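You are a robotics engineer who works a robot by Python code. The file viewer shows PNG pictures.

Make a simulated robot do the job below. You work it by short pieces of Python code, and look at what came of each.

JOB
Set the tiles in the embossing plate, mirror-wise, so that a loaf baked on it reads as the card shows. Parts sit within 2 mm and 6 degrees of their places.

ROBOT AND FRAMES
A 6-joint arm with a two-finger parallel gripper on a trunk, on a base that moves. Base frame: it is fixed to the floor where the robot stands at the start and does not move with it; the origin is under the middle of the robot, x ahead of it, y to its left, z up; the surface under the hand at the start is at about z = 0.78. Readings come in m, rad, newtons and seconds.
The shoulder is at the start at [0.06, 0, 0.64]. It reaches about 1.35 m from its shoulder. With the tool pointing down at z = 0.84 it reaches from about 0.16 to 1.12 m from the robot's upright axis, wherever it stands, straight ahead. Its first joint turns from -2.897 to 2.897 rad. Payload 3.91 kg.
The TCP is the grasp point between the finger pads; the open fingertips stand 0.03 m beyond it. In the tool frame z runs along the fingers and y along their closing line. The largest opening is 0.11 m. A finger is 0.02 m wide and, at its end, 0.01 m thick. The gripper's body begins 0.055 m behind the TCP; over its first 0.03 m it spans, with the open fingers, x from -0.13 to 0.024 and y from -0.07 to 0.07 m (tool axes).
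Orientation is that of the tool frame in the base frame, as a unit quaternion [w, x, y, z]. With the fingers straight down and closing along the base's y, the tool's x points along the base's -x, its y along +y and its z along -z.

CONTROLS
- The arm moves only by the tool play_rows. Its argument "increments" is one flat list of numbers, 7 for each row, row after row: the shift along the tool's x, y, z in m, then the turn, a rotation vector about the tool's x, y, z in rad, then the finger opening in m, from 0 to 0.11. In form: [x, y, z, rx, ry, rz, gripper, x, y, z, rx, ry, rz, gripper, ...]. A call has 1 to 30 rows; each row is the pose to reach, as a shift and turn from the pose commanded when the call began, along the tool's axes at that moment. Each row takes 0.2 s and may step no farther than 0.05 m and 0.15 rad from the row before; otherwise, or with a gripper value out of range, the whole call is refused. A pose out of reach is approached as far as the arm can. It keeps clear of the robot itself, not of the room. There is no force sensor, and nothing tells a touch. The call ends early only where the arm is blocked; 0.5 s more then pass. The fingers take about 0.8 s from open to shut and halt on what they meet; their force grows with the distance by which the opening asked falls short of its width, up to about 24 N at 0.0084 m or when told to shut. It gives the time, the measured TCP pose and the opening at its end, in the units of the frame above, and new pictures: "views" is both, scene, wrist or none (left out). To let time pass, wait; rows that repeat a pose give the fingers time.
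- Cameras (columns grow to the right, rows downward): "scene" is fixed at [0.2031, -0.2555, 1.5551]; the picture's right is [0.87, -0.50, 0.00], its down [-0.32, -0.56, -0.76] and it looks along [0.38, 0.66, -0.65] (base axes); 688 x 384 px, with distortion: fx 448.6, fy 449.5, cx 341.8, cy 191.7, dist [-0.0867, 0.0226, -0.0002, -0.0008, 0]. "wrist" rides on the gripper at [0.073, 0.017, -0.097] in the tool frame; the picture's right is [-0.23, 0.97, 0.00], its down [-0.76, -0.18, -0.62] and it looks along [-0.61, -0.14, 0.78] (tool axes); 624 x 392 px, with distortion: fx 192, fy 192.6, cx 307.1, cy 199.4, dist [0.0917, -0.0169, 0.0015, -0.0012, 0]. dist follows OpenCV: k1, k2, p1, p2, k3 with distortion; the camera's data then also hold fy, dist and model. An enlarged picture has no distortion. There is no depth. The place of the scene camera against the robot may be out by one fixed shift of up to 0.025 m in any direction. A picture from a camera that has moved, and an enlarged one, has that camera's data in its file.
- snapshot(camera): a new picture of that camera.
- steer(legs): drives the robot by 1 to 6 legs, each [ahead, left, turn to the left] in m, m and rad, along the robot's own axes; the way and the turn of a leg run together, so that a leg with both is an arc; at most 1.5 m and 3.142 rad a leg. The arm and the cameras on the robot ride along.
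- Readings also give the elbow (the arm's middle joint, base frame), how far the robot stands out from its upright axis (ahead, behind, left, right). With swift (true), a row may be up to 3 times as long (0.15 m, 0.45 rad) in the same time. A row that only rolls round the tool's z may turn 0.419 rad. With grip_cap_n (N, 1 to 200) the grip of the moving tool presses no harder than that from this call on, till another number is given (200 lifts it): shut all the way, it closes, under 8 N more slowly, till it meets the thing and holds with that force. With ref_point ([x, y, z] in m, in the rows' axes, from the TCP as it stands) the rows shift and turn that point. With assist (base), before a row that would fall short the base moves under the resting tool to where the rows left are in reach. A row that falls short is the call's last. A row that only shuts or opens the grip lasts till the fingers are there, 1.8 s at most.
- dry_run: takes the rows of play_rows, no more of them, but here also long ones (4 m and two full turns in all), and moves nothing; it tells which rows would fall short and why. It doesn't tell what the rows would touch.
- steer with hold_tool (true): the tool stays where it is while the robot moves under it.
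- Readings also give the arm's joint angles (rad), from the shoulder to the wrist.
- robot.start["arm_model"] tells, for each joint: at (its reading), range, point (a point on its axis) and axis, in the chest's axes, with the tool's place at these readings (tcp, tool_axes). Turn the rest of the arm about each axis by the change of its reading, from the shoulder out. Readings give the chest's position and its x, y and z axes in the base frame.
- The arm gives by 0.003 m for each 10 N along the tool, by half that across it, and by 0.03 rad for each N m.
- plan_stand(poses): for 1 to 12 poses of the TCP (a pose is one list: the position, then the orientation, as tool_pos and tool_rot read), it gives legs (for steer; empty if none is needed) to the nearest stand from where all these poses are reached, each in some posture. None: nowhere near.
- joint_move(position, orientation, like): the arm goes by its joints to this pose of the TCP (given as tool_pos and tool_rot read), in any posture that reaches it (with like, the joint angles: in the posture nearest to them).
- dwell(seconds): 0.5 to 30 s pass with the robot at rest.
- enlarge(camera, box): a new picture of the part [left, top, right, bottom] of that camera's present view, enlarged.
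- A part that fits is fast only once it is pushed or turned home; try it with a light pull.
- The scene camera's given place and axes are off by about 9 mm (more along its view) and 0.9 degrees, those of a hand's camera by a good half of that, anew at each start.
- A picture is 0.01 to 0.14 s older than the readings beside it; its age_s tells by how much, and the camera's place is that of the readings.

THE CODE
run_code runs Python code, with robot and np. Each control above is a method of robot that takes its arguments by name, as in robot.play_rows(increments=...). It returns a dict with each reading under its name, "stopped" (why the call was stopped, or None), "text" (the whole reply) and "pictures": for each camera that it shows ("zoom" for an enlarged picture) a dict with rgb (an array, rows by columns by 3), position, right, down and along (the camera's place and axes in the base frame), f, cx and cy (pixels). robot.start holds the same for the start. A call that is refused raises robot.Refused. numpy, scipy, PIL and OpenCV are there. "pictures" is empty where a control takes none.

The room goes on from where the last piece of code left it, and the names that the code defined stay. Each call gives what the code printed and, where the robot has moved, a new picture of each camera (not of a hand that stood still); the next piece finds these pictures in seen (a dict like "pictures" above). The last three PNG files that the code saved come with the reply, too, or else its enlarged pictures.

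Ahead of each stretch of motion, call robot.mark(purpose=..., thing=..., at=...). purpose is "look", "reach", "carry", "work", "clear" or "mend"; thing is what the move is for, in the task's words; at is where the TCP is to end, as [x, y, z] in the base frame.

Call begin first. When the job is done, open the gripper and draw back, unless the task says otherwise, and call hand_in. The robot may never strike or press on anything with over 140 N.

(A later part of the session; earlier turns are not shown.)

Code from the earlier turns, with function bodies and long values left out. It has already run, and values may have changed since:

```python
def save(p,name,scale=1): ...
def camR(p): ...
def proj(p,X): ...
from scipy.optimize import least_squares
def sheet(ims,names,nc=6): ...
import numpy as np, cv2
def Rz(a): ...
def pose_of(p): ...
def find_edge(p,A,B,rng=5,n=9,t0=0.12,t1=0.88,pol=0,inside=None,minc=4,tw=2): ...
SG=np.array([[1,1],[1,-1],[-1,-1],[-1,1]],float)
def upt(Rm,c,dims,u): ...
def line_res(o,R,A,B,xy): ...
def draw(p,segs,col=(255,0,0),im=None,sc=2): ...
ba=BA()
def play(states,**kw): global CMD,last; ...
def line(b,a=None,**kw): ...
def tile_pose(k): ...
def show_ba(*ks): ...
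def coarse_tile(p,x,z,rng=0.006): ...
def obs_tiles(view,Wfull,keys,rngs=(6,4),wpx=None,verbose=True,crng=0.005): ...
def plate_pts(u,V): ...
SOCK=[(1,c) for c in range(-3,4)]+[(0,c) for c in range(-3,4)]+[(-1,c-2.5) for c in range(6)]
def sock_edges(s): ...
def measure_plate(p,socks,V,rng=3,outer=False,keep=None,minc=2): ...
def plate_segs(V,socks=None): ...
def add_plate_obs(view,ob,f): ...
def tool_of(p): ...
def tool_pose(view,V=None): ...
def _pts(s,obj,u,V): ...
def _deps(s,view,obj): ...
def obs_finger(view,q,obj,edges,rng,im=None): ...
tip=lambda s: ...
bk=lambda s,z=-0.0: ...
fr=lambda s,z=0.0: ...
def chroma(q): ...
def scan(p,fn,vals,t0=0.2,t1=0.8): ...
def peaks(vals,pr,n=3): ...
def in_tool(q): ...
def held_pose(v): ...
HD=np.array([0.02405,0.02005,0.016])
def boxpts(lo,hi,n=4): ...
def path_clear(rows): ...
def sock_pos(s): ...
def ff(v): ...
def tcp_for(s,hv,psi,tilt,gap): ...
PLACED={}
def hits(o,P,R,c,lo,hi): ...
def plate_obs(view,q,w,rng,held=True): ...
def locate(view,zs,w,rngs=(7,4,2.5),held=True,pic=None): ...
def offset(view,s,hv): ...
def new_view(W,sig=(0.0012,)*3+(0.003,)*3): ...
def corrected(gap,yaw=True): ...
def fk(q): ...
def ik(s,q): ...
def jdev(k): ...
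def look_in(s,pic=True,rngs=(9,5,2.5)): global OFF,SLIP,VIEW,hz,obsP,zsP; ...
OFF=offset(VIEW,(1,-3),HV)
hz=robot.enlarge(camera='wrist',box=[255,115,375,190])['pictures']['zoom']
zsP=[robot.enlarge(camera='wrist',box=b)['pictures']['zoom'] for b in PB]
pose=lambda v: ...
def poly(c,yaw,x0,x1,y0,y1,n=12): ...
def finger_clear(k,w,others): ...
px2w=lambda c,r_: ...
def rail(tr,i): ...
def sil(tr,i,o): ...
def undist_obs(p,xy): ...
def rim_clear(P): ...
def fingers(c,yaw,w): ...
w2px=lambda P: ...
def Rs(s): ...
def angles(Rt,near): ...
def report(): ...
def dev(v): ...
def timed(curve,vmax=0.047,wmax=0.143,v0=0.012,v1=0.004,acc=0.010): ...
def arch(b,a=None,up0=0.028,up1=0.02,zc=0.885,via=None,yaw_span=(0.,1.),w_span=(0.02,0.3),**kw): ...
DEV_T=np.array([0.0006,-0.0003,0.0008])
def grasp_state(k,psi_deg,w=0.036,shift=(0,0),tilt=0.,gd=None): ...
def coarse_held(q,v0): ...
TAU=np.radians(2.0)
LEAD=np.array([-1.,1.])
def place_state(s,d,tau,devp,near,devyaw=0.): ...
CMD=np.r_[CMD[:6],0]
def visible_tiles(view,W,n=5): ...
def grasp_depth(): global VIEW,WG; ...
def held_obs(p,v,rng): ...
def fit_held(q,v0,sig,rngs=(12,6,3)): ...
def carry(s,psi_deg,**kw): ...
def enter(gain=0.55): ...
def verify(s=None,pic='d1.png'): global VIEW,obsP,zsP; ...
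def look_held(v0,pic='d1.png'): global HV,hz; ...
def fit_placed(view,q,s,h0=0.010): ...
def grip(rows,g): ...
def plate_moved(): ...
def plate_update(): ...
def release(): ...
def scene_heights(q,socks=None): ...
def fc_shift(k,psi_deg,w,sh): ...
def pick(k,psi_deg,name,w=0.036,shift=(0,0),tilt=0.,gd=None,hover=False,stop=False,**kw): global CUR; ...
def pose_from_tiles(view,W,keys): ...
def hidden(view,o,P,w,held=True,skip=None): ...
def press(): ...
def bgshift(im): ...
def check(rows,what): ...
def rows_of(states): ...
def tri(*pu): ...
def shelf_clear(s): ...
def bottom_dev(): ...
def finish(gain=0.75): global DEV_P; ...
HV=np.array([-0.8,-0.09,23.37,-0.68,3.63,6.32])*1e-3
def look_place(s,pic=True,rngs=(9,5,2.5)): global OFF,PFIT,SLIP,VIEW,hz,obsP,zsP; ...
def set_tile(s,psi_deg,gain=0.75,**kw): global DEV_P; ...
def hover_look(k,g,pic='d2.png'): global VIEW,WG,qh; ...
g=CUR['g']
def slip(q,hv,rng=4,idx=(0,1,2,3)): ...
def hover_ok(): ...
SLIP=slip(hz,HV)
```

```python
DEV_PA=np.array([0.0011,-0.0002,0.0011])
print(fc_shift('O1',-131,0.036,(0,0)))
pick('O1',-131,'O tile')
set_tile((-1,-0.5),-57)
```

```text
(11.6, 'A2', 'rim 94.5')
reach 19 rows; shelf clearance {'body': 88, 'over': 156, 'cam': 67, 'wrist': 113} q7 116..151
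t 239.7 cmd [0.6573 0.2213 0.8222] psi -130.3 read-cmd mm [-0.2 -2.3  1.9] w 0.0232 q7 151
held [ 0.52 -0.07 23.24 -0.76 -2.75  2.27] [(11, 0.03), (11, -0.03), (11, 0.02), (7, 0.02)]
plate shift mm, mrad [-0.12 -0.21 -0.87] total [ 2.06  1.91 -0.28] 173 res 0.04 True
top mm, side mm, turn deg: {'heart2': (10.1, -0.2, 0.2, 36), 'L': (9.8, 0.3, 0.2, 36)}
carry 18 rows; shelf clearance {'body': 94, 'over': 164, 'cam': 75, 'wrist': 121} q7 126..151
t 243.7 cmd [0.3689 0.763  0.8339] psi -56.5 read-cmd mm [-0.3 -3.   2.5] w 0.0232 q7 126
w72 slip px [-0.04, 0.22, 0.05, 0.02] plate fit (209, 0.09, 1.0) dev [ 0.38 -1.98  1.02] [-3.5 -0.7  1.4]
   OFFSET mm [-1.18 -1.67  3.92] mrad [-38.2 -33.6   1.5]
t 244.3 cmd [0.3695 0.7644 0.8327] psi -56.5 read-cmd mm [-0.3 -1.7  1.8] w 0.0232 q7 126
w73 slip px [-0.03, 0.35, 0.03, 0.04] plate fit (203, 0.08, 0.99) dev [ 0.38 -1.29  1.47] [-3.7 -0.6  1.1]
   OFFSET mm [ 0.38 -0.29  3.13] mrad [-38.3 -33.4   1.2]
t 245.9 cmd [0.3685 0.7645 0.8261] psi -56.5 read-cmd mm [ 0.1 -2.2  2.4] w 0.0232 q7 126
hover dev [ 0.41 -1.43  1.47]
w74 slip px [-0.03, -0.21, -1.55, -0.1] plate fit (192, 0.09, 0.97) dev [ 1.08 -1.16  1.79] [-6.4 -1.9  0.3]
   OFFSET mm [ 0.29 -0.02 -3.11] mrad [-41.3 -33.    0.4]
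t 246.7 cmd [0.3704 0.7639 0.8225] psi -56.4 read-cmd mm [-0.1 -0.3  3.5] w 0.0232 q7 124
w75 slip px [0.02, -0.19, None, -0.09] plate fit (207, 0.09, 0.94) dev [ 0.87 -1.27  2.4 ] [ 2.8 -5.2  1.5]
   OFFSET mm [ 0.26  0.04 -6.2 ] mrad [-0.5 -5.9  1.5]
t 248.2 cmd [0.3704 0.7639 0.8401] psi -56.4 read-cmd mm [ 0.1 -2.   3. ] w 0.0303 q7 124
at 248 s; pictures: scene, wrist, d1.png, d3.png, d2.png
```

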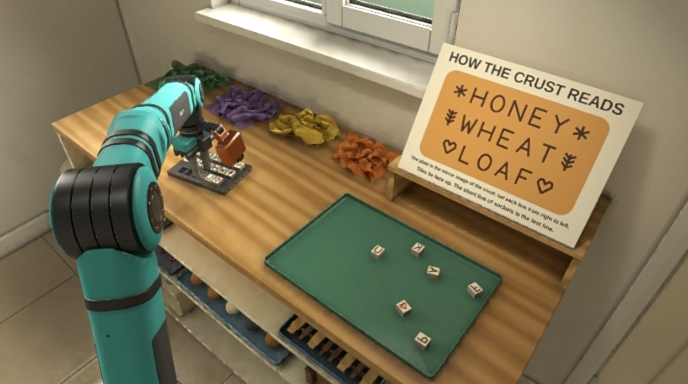

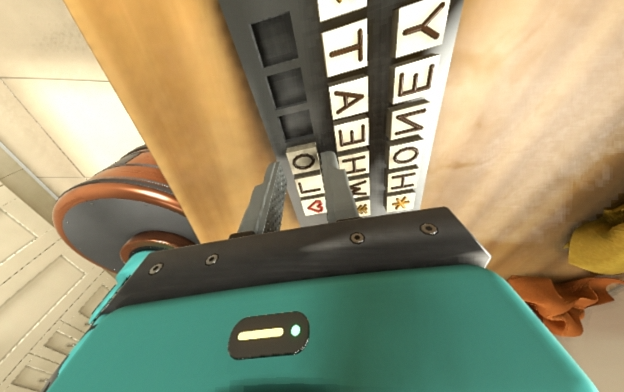

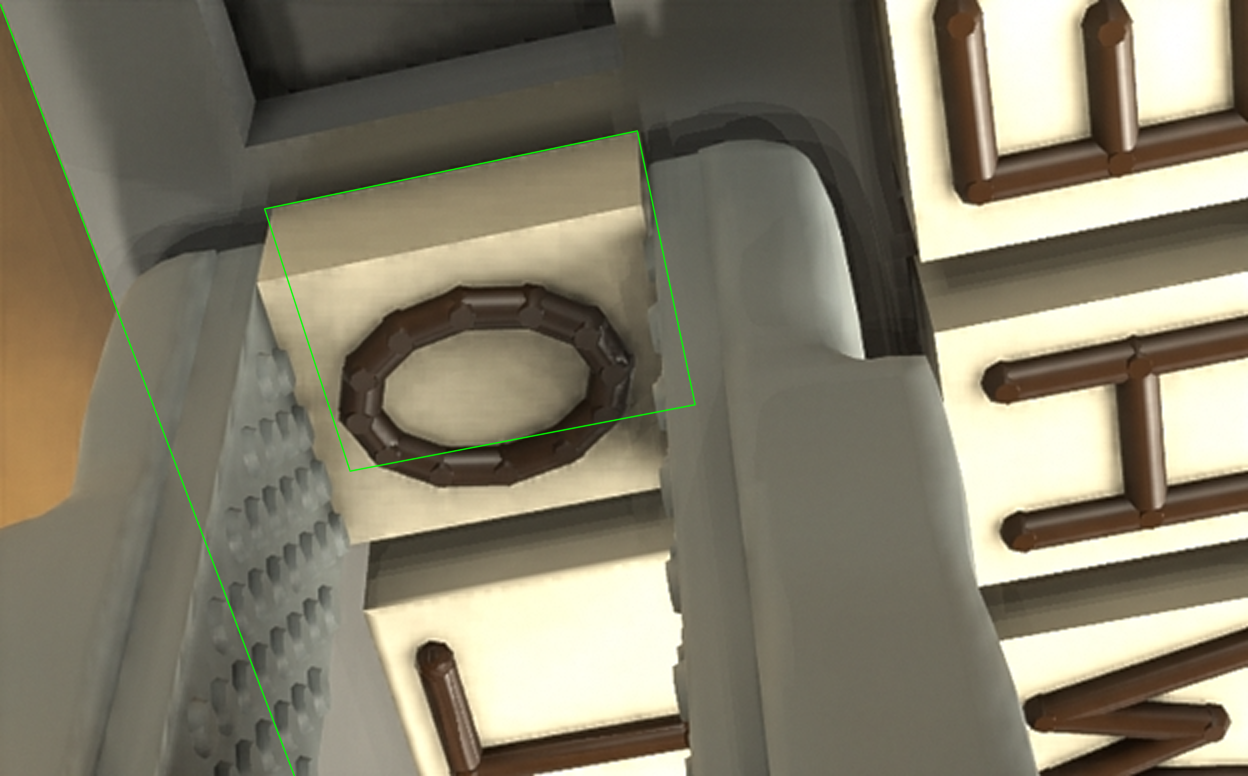

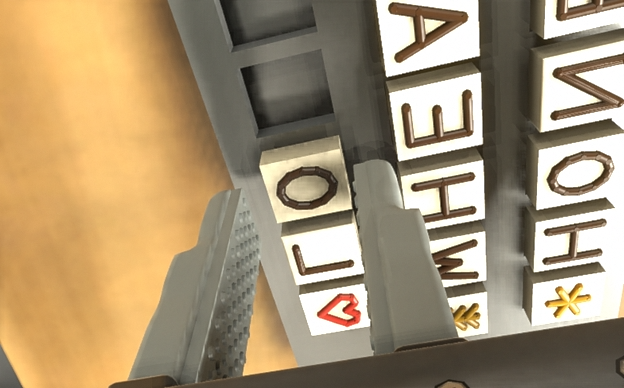

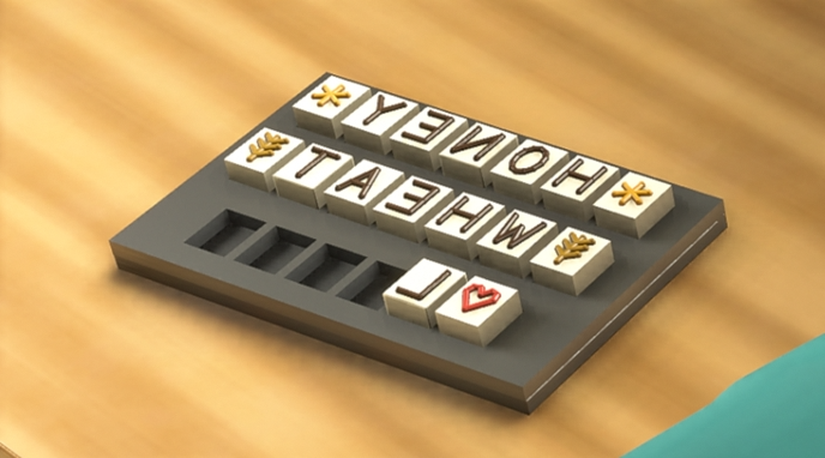

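```python
DEV_PA=np.array([0.0009,-0.0007,0.0012])
print(fc_shift('A2',-140,0.036,(0,0)))
pick('A2',-140,'A tile')
set_tile((-1,0.5),-57)
```

```text
(32.3, 'K', 'rim 69.4')
reach 20 rows; shelf clearance {'body': 71, 'over': 142, 'cam': 42, 'wrist': 92} q7 124..156
t 253.3 cmd [0.6997 0.1886 0.8222] psi -139.5 read-cmd mm [ 0.  -2.7  0.6] w 0.0233 q7 156
held [ 1.73 -0.06 22.94 -0.89 -0.2   2.65] [(11, 0.02), (11, -0.04), (11, 0.05), (7, 0.02)]
plate shift mm, mrad [ 0.26  0.6  -1.32] total [ 2.32  2.51 -1.6 ] 144 res 0.05 True
top mm, side mm, turn deg: {'L': (9.8, 0.2, 0.1, 36), 'O1': (10.3, 0.0, -0.0, 36)}
carry 20 rows; shelf clearance {'body': 77, 'over': 150, 'cam': 50, 'wrist': 100} q7 127..156
t 257.8 cmd [0.3563 0.7841 0.8336] psi -56.5 read-cmd mm [ 1.9 -1.6  0.1] w 0.0233 q7 127
w76 slip px [-0.11, 0.09, 0.03, 0.07] plate fit (211, 0.07, 0.99) dev [ 1.8  -0.58  0.91] [ 4.3 -1.3 -1.4]
   OFFSET mm [ 1.4  -0.74  3.72] mrad [-32.  -38.3  -1.5]
t 259.2 cmd [0.3545 0.7841 0.8262] psi -56.5 read-cmd mm [ 1.  -0.7  3. ] w 0.0233 q7 128
hover dev [ 1.85 -0.42  0.92]
w77 slip px [-0.08, -0.28, 0.43, 0.24] plate fit (189, 0.09, 0.99) dev [ 1.58 -1.01  2.57] [ 5.4 -5.2 -2.1]
   OFFSET mm [-0.33 -0.05 -2.01] mrad [-33.2 -42.2  -2.3]
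t 260.1 cmd [0.3564 0.7835 0.8225] psi -56.5 read-cmd mm [ 1.5 -0.2  2.6] w 0.0233 q7 126
w78 slip px [-0.08, -0.28, None, -0.04] plate fit (185, 0.08, 1.0) dev [ 1.7  -0.41  2.03] [-1.7  0.4 -1.5]
   OFFSET mm [-0.34  0.07 -6.26] mrad [-1.2  1.2 -1.5]
t 261.6 cmd [0.3564 0.7835 0.8401] psi -56.5 read-cmd mm [ 1.2 -3.   2. ] w 0.0302 q7 126
at 262 s; pictures: scene, wrist, d1.png, d3.png, d2.png
```

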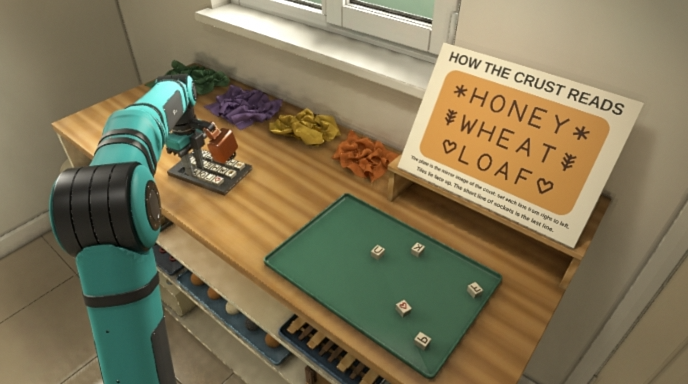

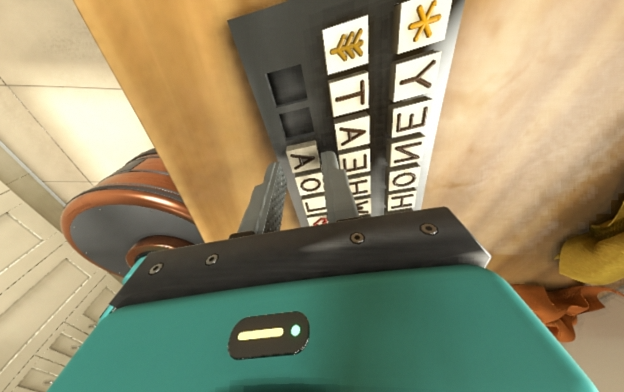

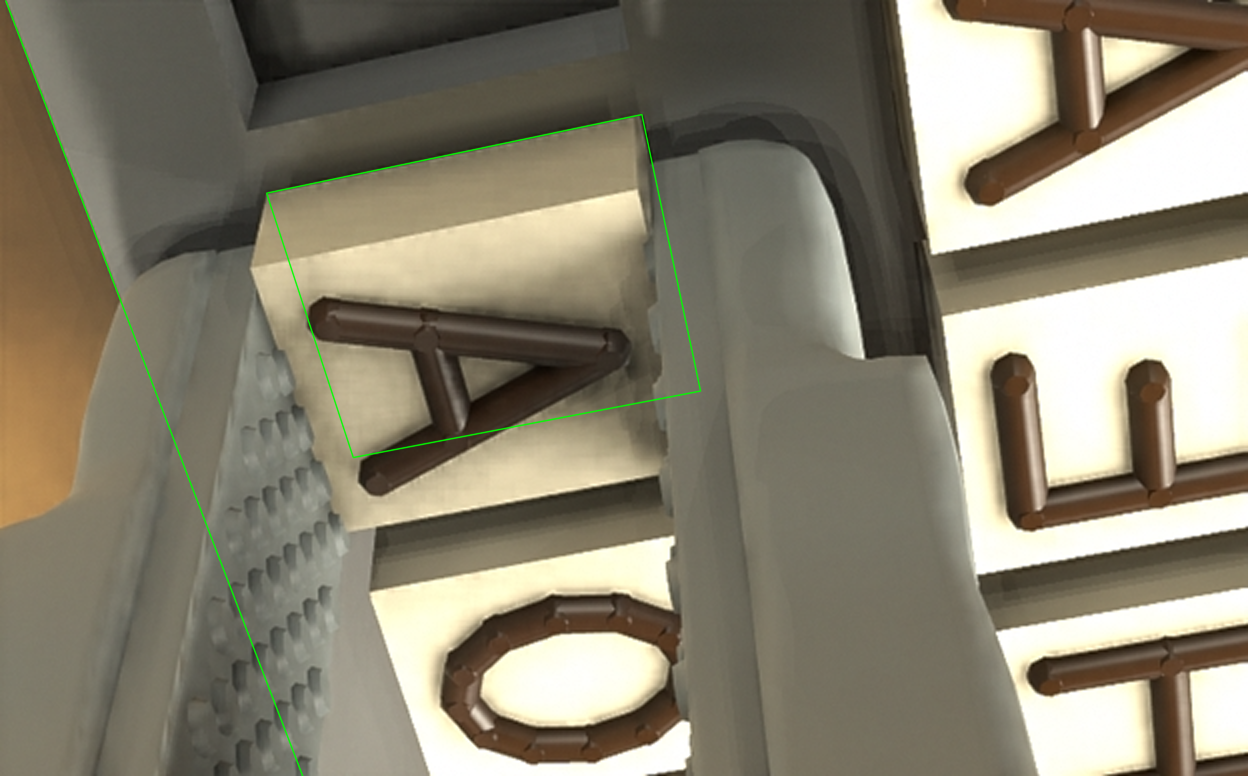

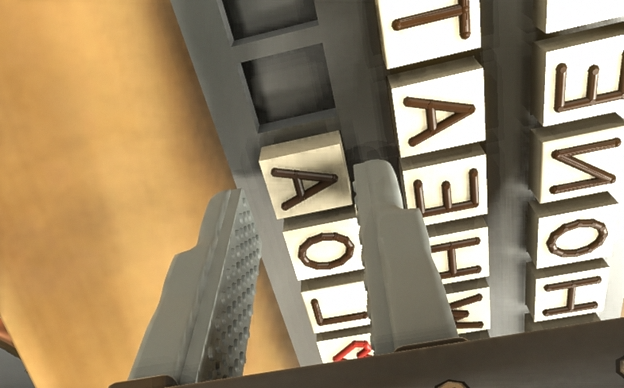

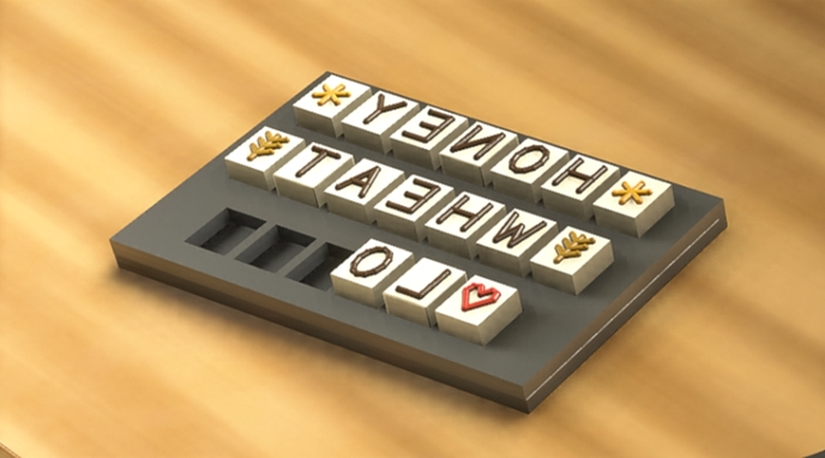

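```python
for psi,t,gd in ((-3,-15,0.025),(-3,-17,0.025),(177,5,0.0248)):
    g,opt=grasp_state('F',psi,0.030,(0,0),np.radians(t),gd); R=Rs(g)
    P=g[:3]+DEV_T+np.array([[x,sy*0.0255,0.03] for x in(-0.01,0,0.01) for sy in(-1,1)])@R.T
    cl=[(round((rim_clear(p[None,:2])-0.0035)*1e3,1),round(float(p[2]),4)) for p in P]
    print(psi,t,opt,{k:round(v*1e3) for k,v in shelf_clear(g).items()},[(float(a),b) for a,b in cl if a<15])
```

```text
-3 -15 B {'body': 51, 'over': 12, 'cam': 171, 'wrist': 116} [(0.7, 0.7975), (4.4, 0.7949), (8.1, 0.7923)]
-3 -17 B {'body': 54, 'over': 16, 'cam': 172, 'wrist': 121} [(0.7, 0.7979), (4.4, 0.7949), (8.0, 0.792)]
177 5 A {'body': 63, 'over': 131, 'cam': 54, 'wrist': 92} [(8.6, 0.7937), (4.8, 0.7945), (0.9, 0.7954)]
at 262 s; pictures: none, as the robot has not moved
```

```python
pick('F',177,'F tile',w=0.030,tilt=np.radians(5),gd=0.0246,wmax=0.146)
```

```text
reach 33 rows; shelf clearance {'body': 63, 'over': 104, 'cam': 54, 'wrist': 92} q7 -168..125
t 270.1 cmd [0.7437 0.1067 0.8234] psi 177.6 read-cmd mm [ 1.1 -0.7  1.3] w 0.0234 q7 -168
held [ -1.3   -0.08  24.5   -1.51 -83.66  11.51] [(11, 0.05), (11, 0.0), (11, 0.01), (7, -0.01)]
at 270 s; pictures: scene, wrist, d1.png
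```

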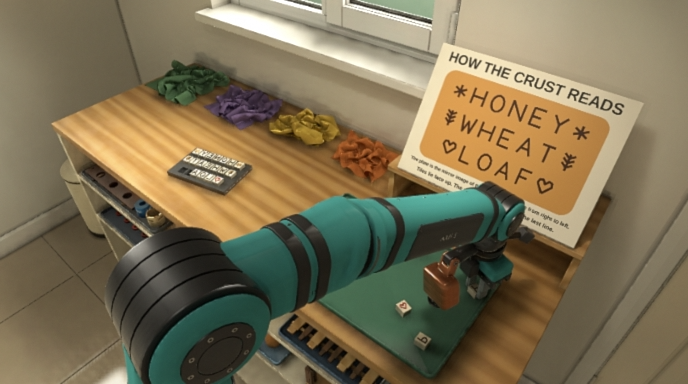

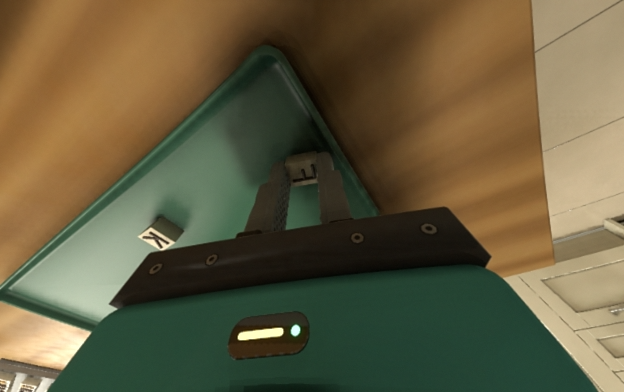

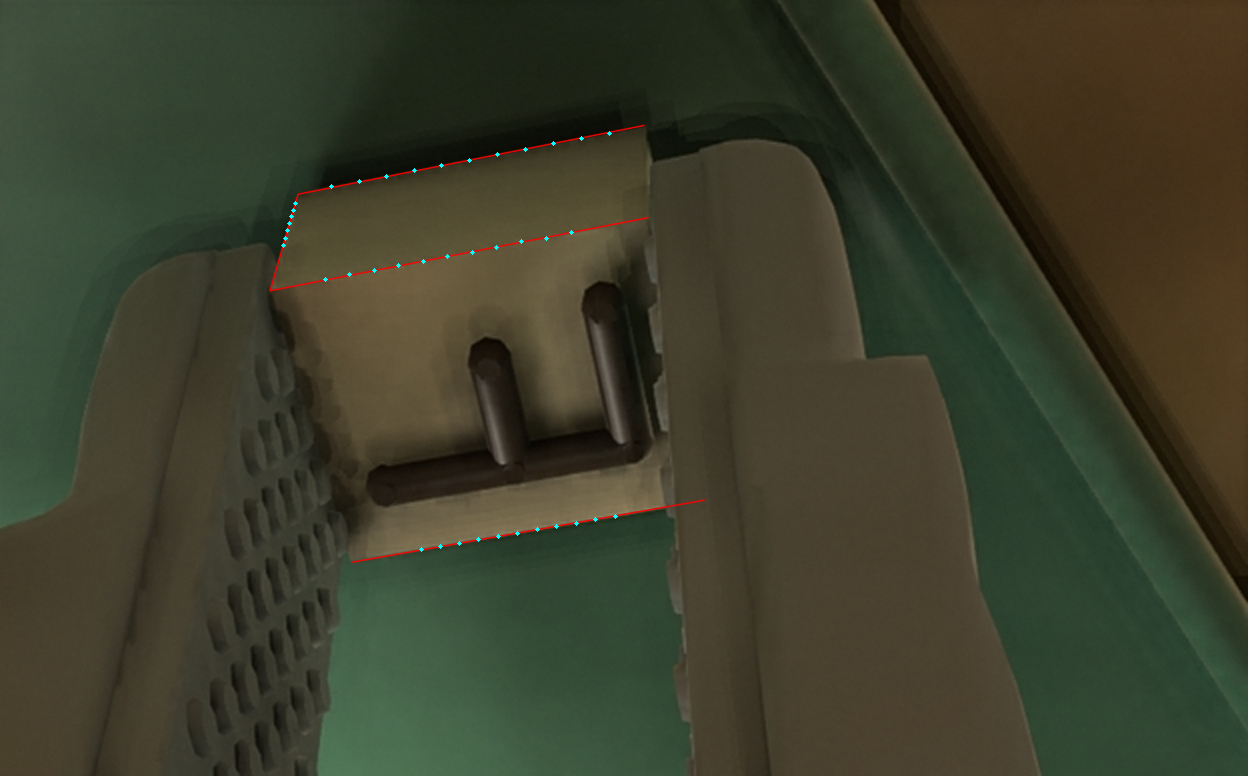

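```python
set_tile((-1,1.5),-57,wmax=0.146)
```

```text
plate shift mm, mrad [ 0.03  0.02 -0.07] total [ 2.35  2.53 -1.66] 117 res 0.05 True
top mm, side mm, turn deg: {'O1': (10.3, 0.0, 0.0, 36), 'A2': (10.1, -0.4, -0.1, 36)}
carry 32 rows; shelf clearance {'body': 70, 'over': 107, 'cam': 62, 'wrist': 100} q7 -168..126
t 277.6 cmd [0.342  0.8058 0.8351] psi -55.9 read-cmd mm [ 1.7 -0.5  3. ] w 0.0234 q7 126
w79 slip px [-1.06, -0.61, -0.88, 0.42] plate fit (182, 0.05, 0.99) dev [2.65 0.64 2.09] [-4.1 -0.2 -0.6]
   OFFSET mm [ 2.56 -0.44  4.89] mrad [-38.4 -32.8  -0.5]
t 278.7 cmd [0.3408 0.805  0.8332] psi -55.9 read-cmd mm [ 1.3 -0.2  1.5] w 0.0234 q7 126
w80 slip px [-1.07, -1.0, -0.92, 0.41] plate fit (171, 0.05, 0.98) dev [2.05 0.99 0.72] [-3.7 -0.4 -0.3]
   OFFSET mm [0.84 0.14 1.6 ] mrad [-38.3 -33.2  -0.2]
t 280.5 cmd [0.3397 0.8048 0.8276] psi -55.9 read-cmd mm [0.8 0.1 1.1] w 0.0234 q7 126
hover dev [2.06 0.84 0.72]
w81 slip px [-1.08, -1.06, -2.12, 0.56] plate fit (159, 0.04, 0.99) dev [2.38 0.52 1.26] [-2.7 -0.5 -5.2]
   OFFSET mm [-0.12  0.01 -3.5 ] mrad [-37.5 -33.8  -5.2]
t 281.3 cmd [0.3417 0.8042 0.8239] psi -56.0 read-cmd mm [ 1.3 -0.4  2.9] w 0.0231 q7 124
w82 slip px [-1.07, -1.0, -2.75, 0.43] plate fit (132, 0.11, 0.73) dev [-1.09 -2.02  2.52] [ 27.  -36.7  -4.1]
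   OFFSET mm [-2.62 -0.21 -5.9 ] mrad [  2.4 -45.5  -4.1]
t 283.3 cmd [0.3417 0.8042 0.8415] psi -56.0 read-cmd mm [ 1.8 -0.4  2.5] w 0.0303 q7 125
at 283 s; pictures: scene, wrist, d1.png, d3.png, d2.png
```

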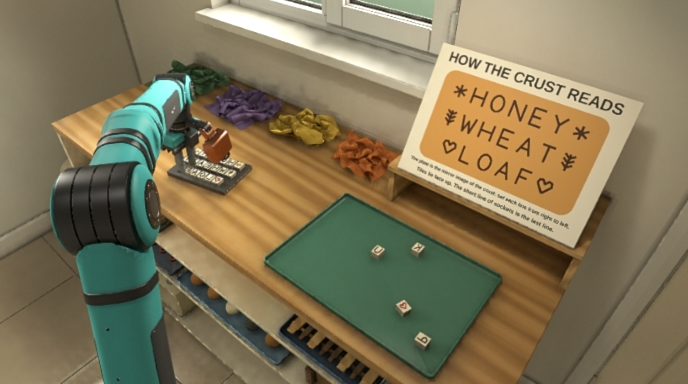

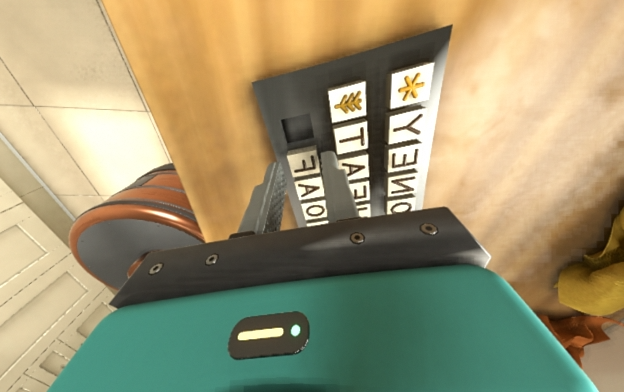

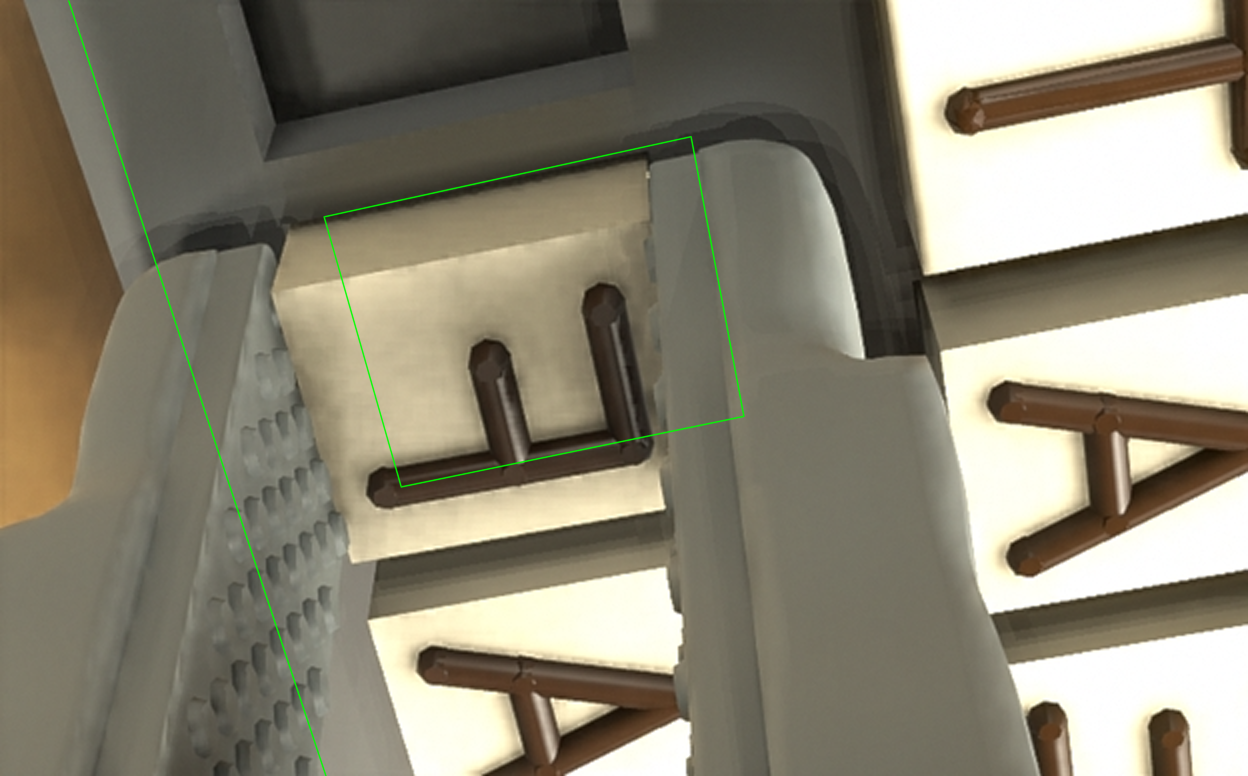

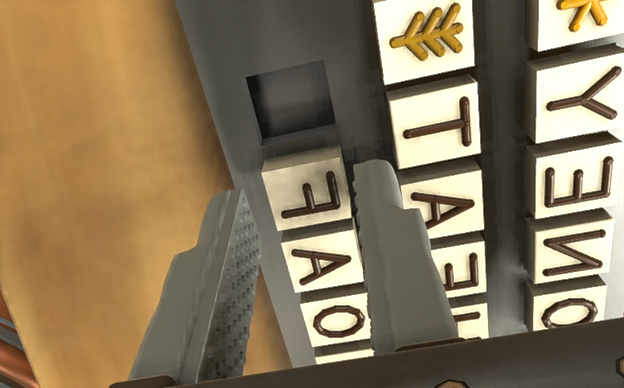

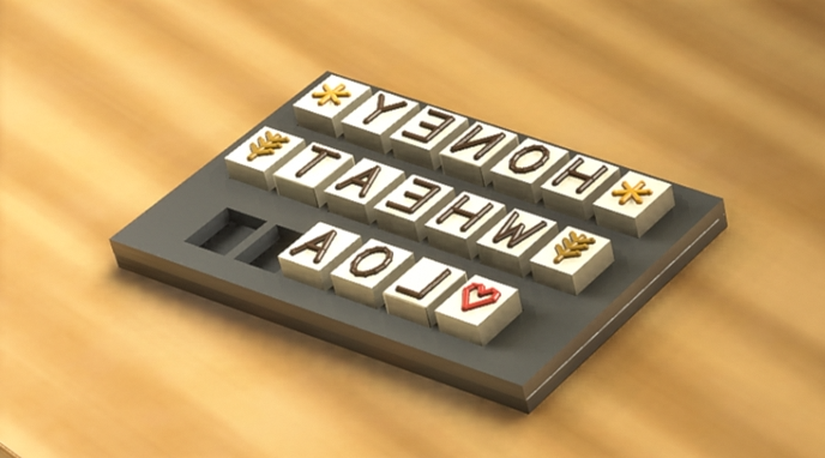

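```python
def tile_top_obs(view,q,w,rng,held):
    p=ba.fix(view,q); o=p['position']; V=ba.val; g=V['pgeo']; ob=[]; Rp=Rz(V['plate'][2]); k=np.array([HD[0]/g[2],HD[1]/g[3]]); dz=-0.01005/g[6]
    for s in PLACED:
        c=sock_pos(s)+[0,0,0.01]; uv=proj(p,c)[0]
        if not(-60<uv[0]<680 and -60<uv[1]<450): continue
        for i in range(4):
            mid=(SG[i]+SG[(i+1)%4])/2; d=mid@((o-c)@Rp)[:2]-abs(mid)@HD[:2]/2
            if 0<d<0.03: continue
            ua=np.r_[s,SG[i]*k,0,0,dz]; ub=np.r_[s,SG[(i+1)%4]*k,0,0,dz]
            xy=find_edge(p,plate_pts(ua,V),plate_pts(ub,V),rng=rng,n=4,t0=0.2,t1=0.8,pol=1,inside=c,minc=6,tw=3)
            if not len(xy): continue
            dd=np.c_[xy,np.ones(len(xy))]@camR(p).T; P=o+dd*((c[2]+0.002-o[2])/dd[:,2])[:,None]
            for a in xy[~hidden(view,o,P,w,held)]: ob.append(np.r_[ua,ub,a])
    return np.array(ob).reshape(-1,16)
def locate(view,zs,w,rngs=(7,4,2.5),held=True,pic=None):
    key='v_'+view
    for rng in (rngs[0],)+tuple(rngs):
        obs=[plate_obs(view,q,w,rng,held) for q in zs]; tob=[tile_top_obs(view,q,w,max(rng,3.5),held) for q in zs]
        ob=np.vstack(obs+tob); fs=np.concatenate([np.full(len(a),q['f']) for a,q in zip(obs+tob,zs+zs)]); n0=sum(map(len,obs))
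        A=plate_pts(ob[:,:7],ba.val); B=plate_pts(ob[:,7:14],ba.val); sg=np.r_[np.full(n0,max(0.4,rng/5)),np.full(len(ob)-n0,max(1.2,rng/5))]
        def g(v):
            V=dict(ba.val); V[key]=v; return fs*line_res(*ba.vpose(view,V),A,B,ob[:,14:])
        wt=np.ones(len(ob))
        for _ in range(5):
            s=least_squares(lambda v:np.r_[wt*g(v)/sg,2*v/ba.prior[key][1]],ba.val[key],x_scale=[1e-3]*3+[5e-3]*3); ba.val[key]=s.x
            wt=1/np.sqrt(1+(g(s.x)/sg)**2)
    r=g(s.x)[:n0]
    if pic:
        ims=[]
        for a,t,q in zip(obs,tob,zs):
            p=ba.fix(view,q); im=draw(p,plate_segs(ba.val,[s for s in SOCK if s not in PLACED]),sc=1)
            for xy in np.vstack([a,t])[:,14:]: cv2.circle(im,(int(xy[0]*p['f']+p['cx']+.5),int(xy[1]*p['f']+p['cy']+.5)),2,(0,160,255),-1)
            ims.append(im[:388])
        save(sheet(ims,['']*len(ims),2),pic)
    return obs,(len(r),round(float(np.median(abs(r))),2),round(float((abs(r)<0.6).mean()),2),len(ob)-n0,round(float(np.median(abs(g(s.x)[n0:]))),2))
PLACED.pop((-1,1.5)); ba.val['v_w82'][:]=0
_,e=locate('w82',zsP,0.024,rngs=(9,5,2.5),pic='d2.png'); print(e,dev('w82'),[a*1e3 for a in offset('w82',(-1,1.5),HV)])
PLACED[(-1,1.5)]='F'
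```

```text
(158, 0.13, 0.84, 149, 0.79) (array([2.54, 0.28, 2.08]), array([ 4. , -3.9, -3. ])) [array([ 0.0445, -0.3233, -6.3853]), array([ 1.2228, -5.4427, -2.9552])]
at 283 s; pictures: d2.png
```

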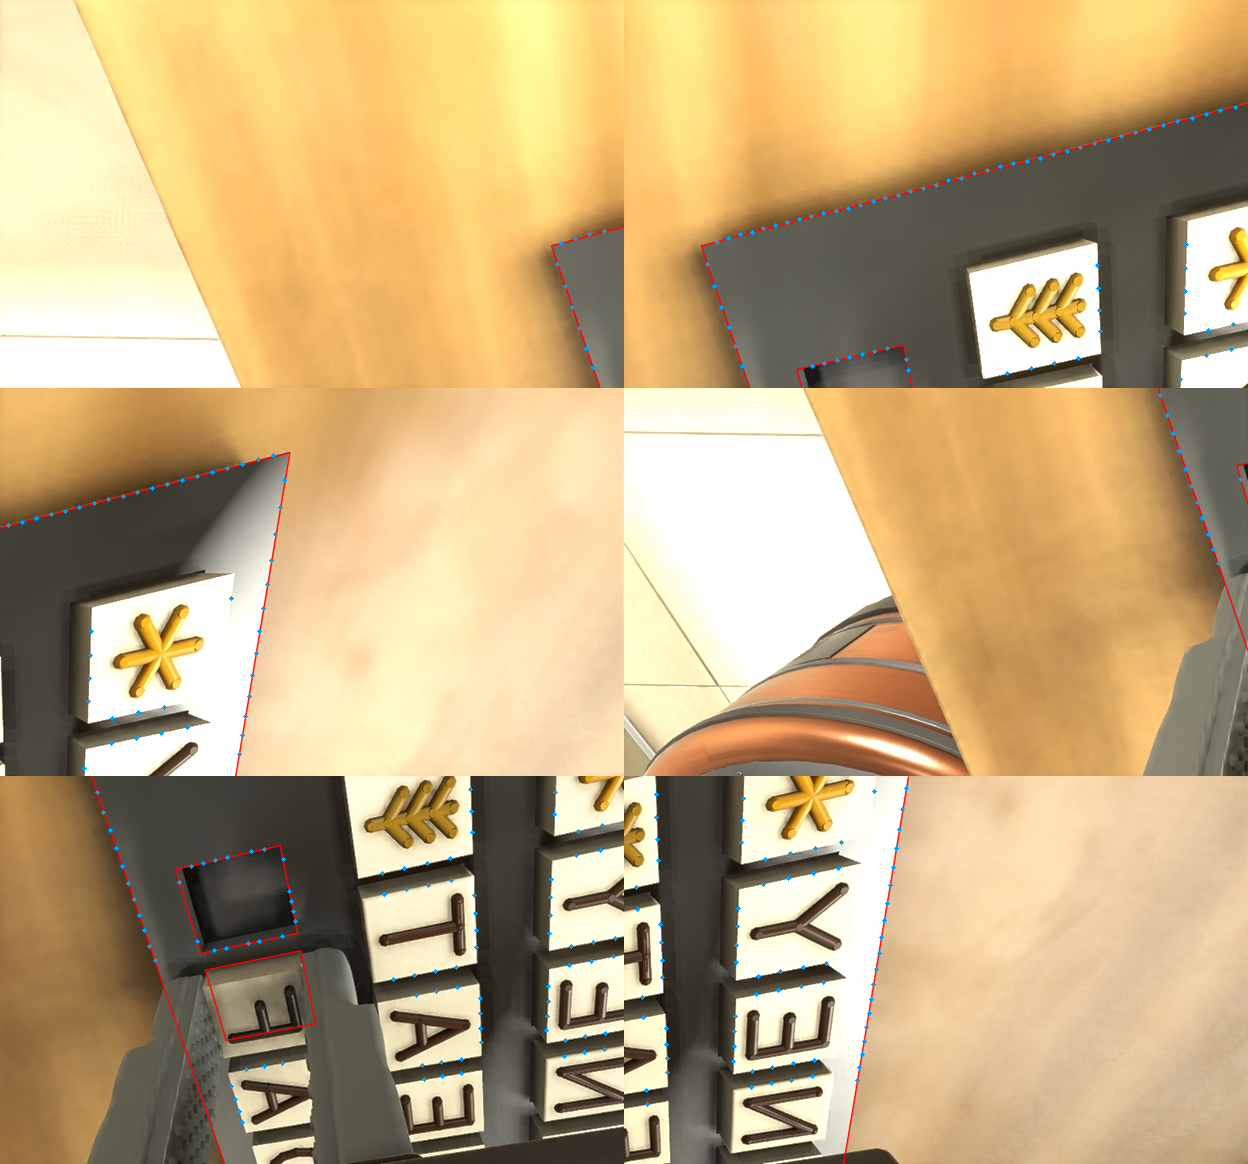

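```python
DEV_PA=np.array([0.0016,-0.0002,0.0012])
print(fc_shift('heart1',1,0.036,(0,0)))
pick('heart1',1,'heart tile')
DEV_P=DEV_PA; q=plate_update(); scene_heights(q,list(PLACED)[-2:])
carry((-1,2.5),-57,up1=0.024); print(hover_ok())
```

```text
(34.7, 'P', 'rim 70.3')
reach 21 rows; shelf clearance {'body': 143, 'over': 90, 'cam': 270, 'wrist': 193} q7 14..124
t 289.0 cmd [0.5902 0.1467 0.8222] psi 1.8 read-cmd mm [ 1.  -2.2  0.8] w 0.0231 q7 13
held [ 0.29 -0.08 22.92 -0.4   0.45  2.25] [(11, 0.01), (11, -0.0), (11, 0.01), (7, 0.02)]
plate shift mm, mrad [-0.57 -0.25  2.46] total [1.78 2.28 0.8 ] 89 res 0.04 True
top mm, side mm, turn deg: {'A2': (10.1, -0.4, -0.1, 36), 'F': (9.9, 0.1, -0.4, 36)}
carry 21 rows; shelf clearance {'body': 150, 'over': 97, 'cam': 279, 'wrist': 202} q7 14..130
t 293.8 cmd [0.3267 0.8261 0.8335] psi -56.4 read-cmd mm [-1.1 -2.3  0.5] w 0.0231 q7 130
w83 slip px [-0.7, -0.3, -0.62, 0.4] plate fit (151, 0.11, 1.0, 131, 0.75) dev [-0.2  -0.74 -0.39] [1.7 3.  2.6]
   OFFSET mm [-1.41  0.22  2.4 ] mrad [-31.7 -33.4   2.5]
True
at 294 s; pictures: scene, wrist, d2.png, d1.png
```

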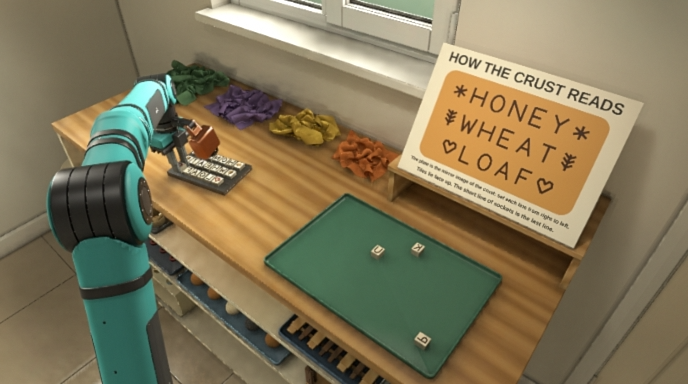

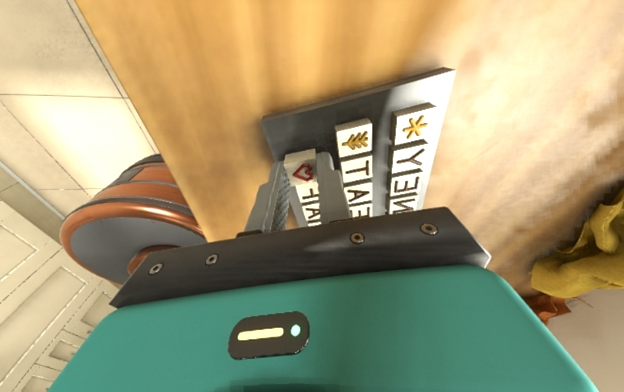

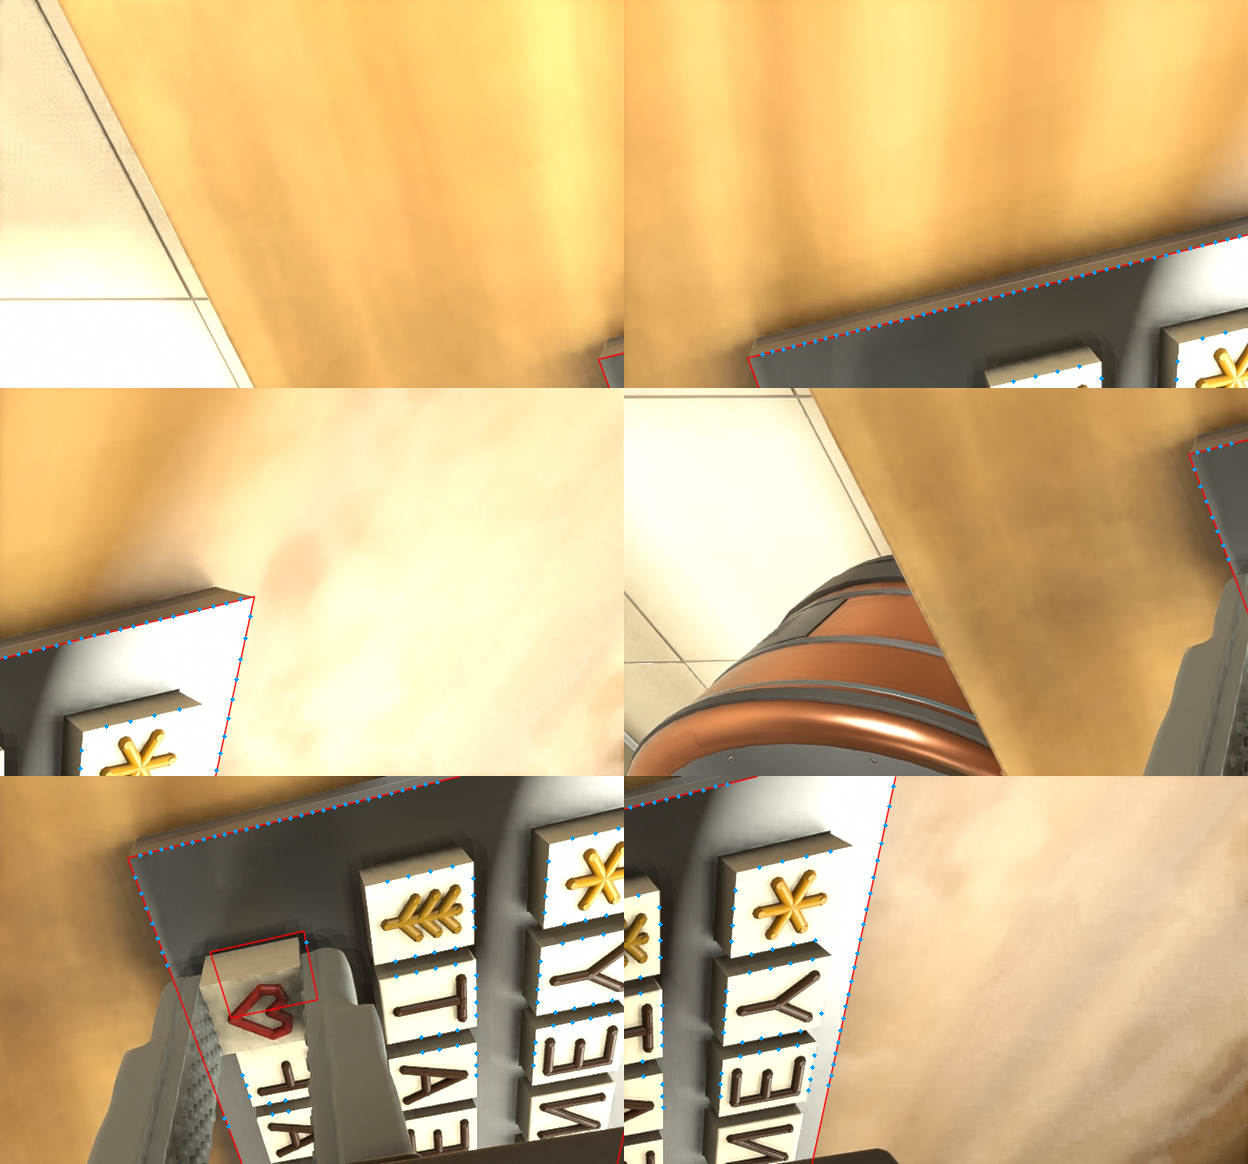

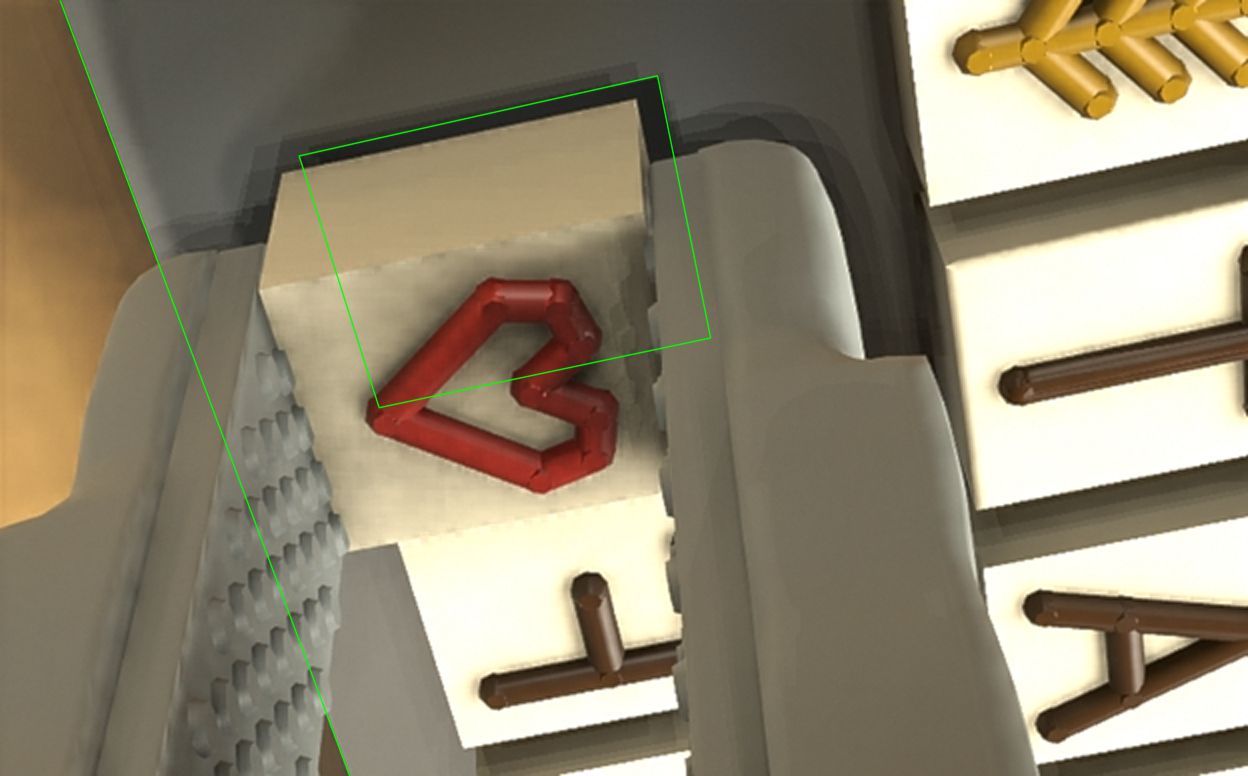

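```python
m_=bottom_dev(); DEV_P=DEV_P+0.7*(m_-DEV_P); t=place_state(CUR['s'],np.r_[-0.0005*LEAD,0.0023],TAU,DEV_P,CMD[3])
play([t,t]); report(); look_place(CUR['s'],pic=False)
ok=enter(0.6) and press(); print(ok)
```

```text
t 294.4 cmd [0.3281 0.8265 0.8329] psi -56.4 read-cmd mm [ 0.1 -1.6  2. ] w 0.0231 q7 130
w84 slip px [-0.58, -0.19, -0.62, 0.4] plate fit (145, 0.1, 1.0, 139, 0.74) dev [ 0.05 -0.78 -0.08] [3.2 2.  3.4]
   OFFSET mm [ 0.2  -0.45  2.14] mrad [-31.  -35.1   3.3]
t 296.2 cmd [0.3272 0.8268 0.8271] psi -56.4 read-cmd mm [-0.7 -0.4  0.9] w 0.0231 q7 130
hover dev [-0.03 -0.65 -0.08]
w85 slip px [-0.57, -0.66, 1.78, 0.32] plate fit (149, 0.12, 1.0, 118, 0.79) dev [ 0.77 -0.62  0.05] [2.7 1.2 3.2]
   OFFSET mm [ 0.28  0.02 -3.54] mrad [-32.  -35.5   3.1]
t 297.1 cmd [0.3291 0.8262 0.8235] psi -56.4 read-cmd mm [-0.7 -1.3  2.1] w 0.0231 q7 128
w86 slip px [-0.61, -0.68, -3.64, 0.2] plate fit (151, 0.12, 0.99, 108, 0.88) dev [ 0.84 -0.67  1.13] [ 3.5 -0.7  2.6]
   OFFSET mm [ 0.29 -0.27 -6.16] mrad [ 2.6 -2.5  2.6]
True
at 297 s; pictures: scene, wrist, d1.png
```

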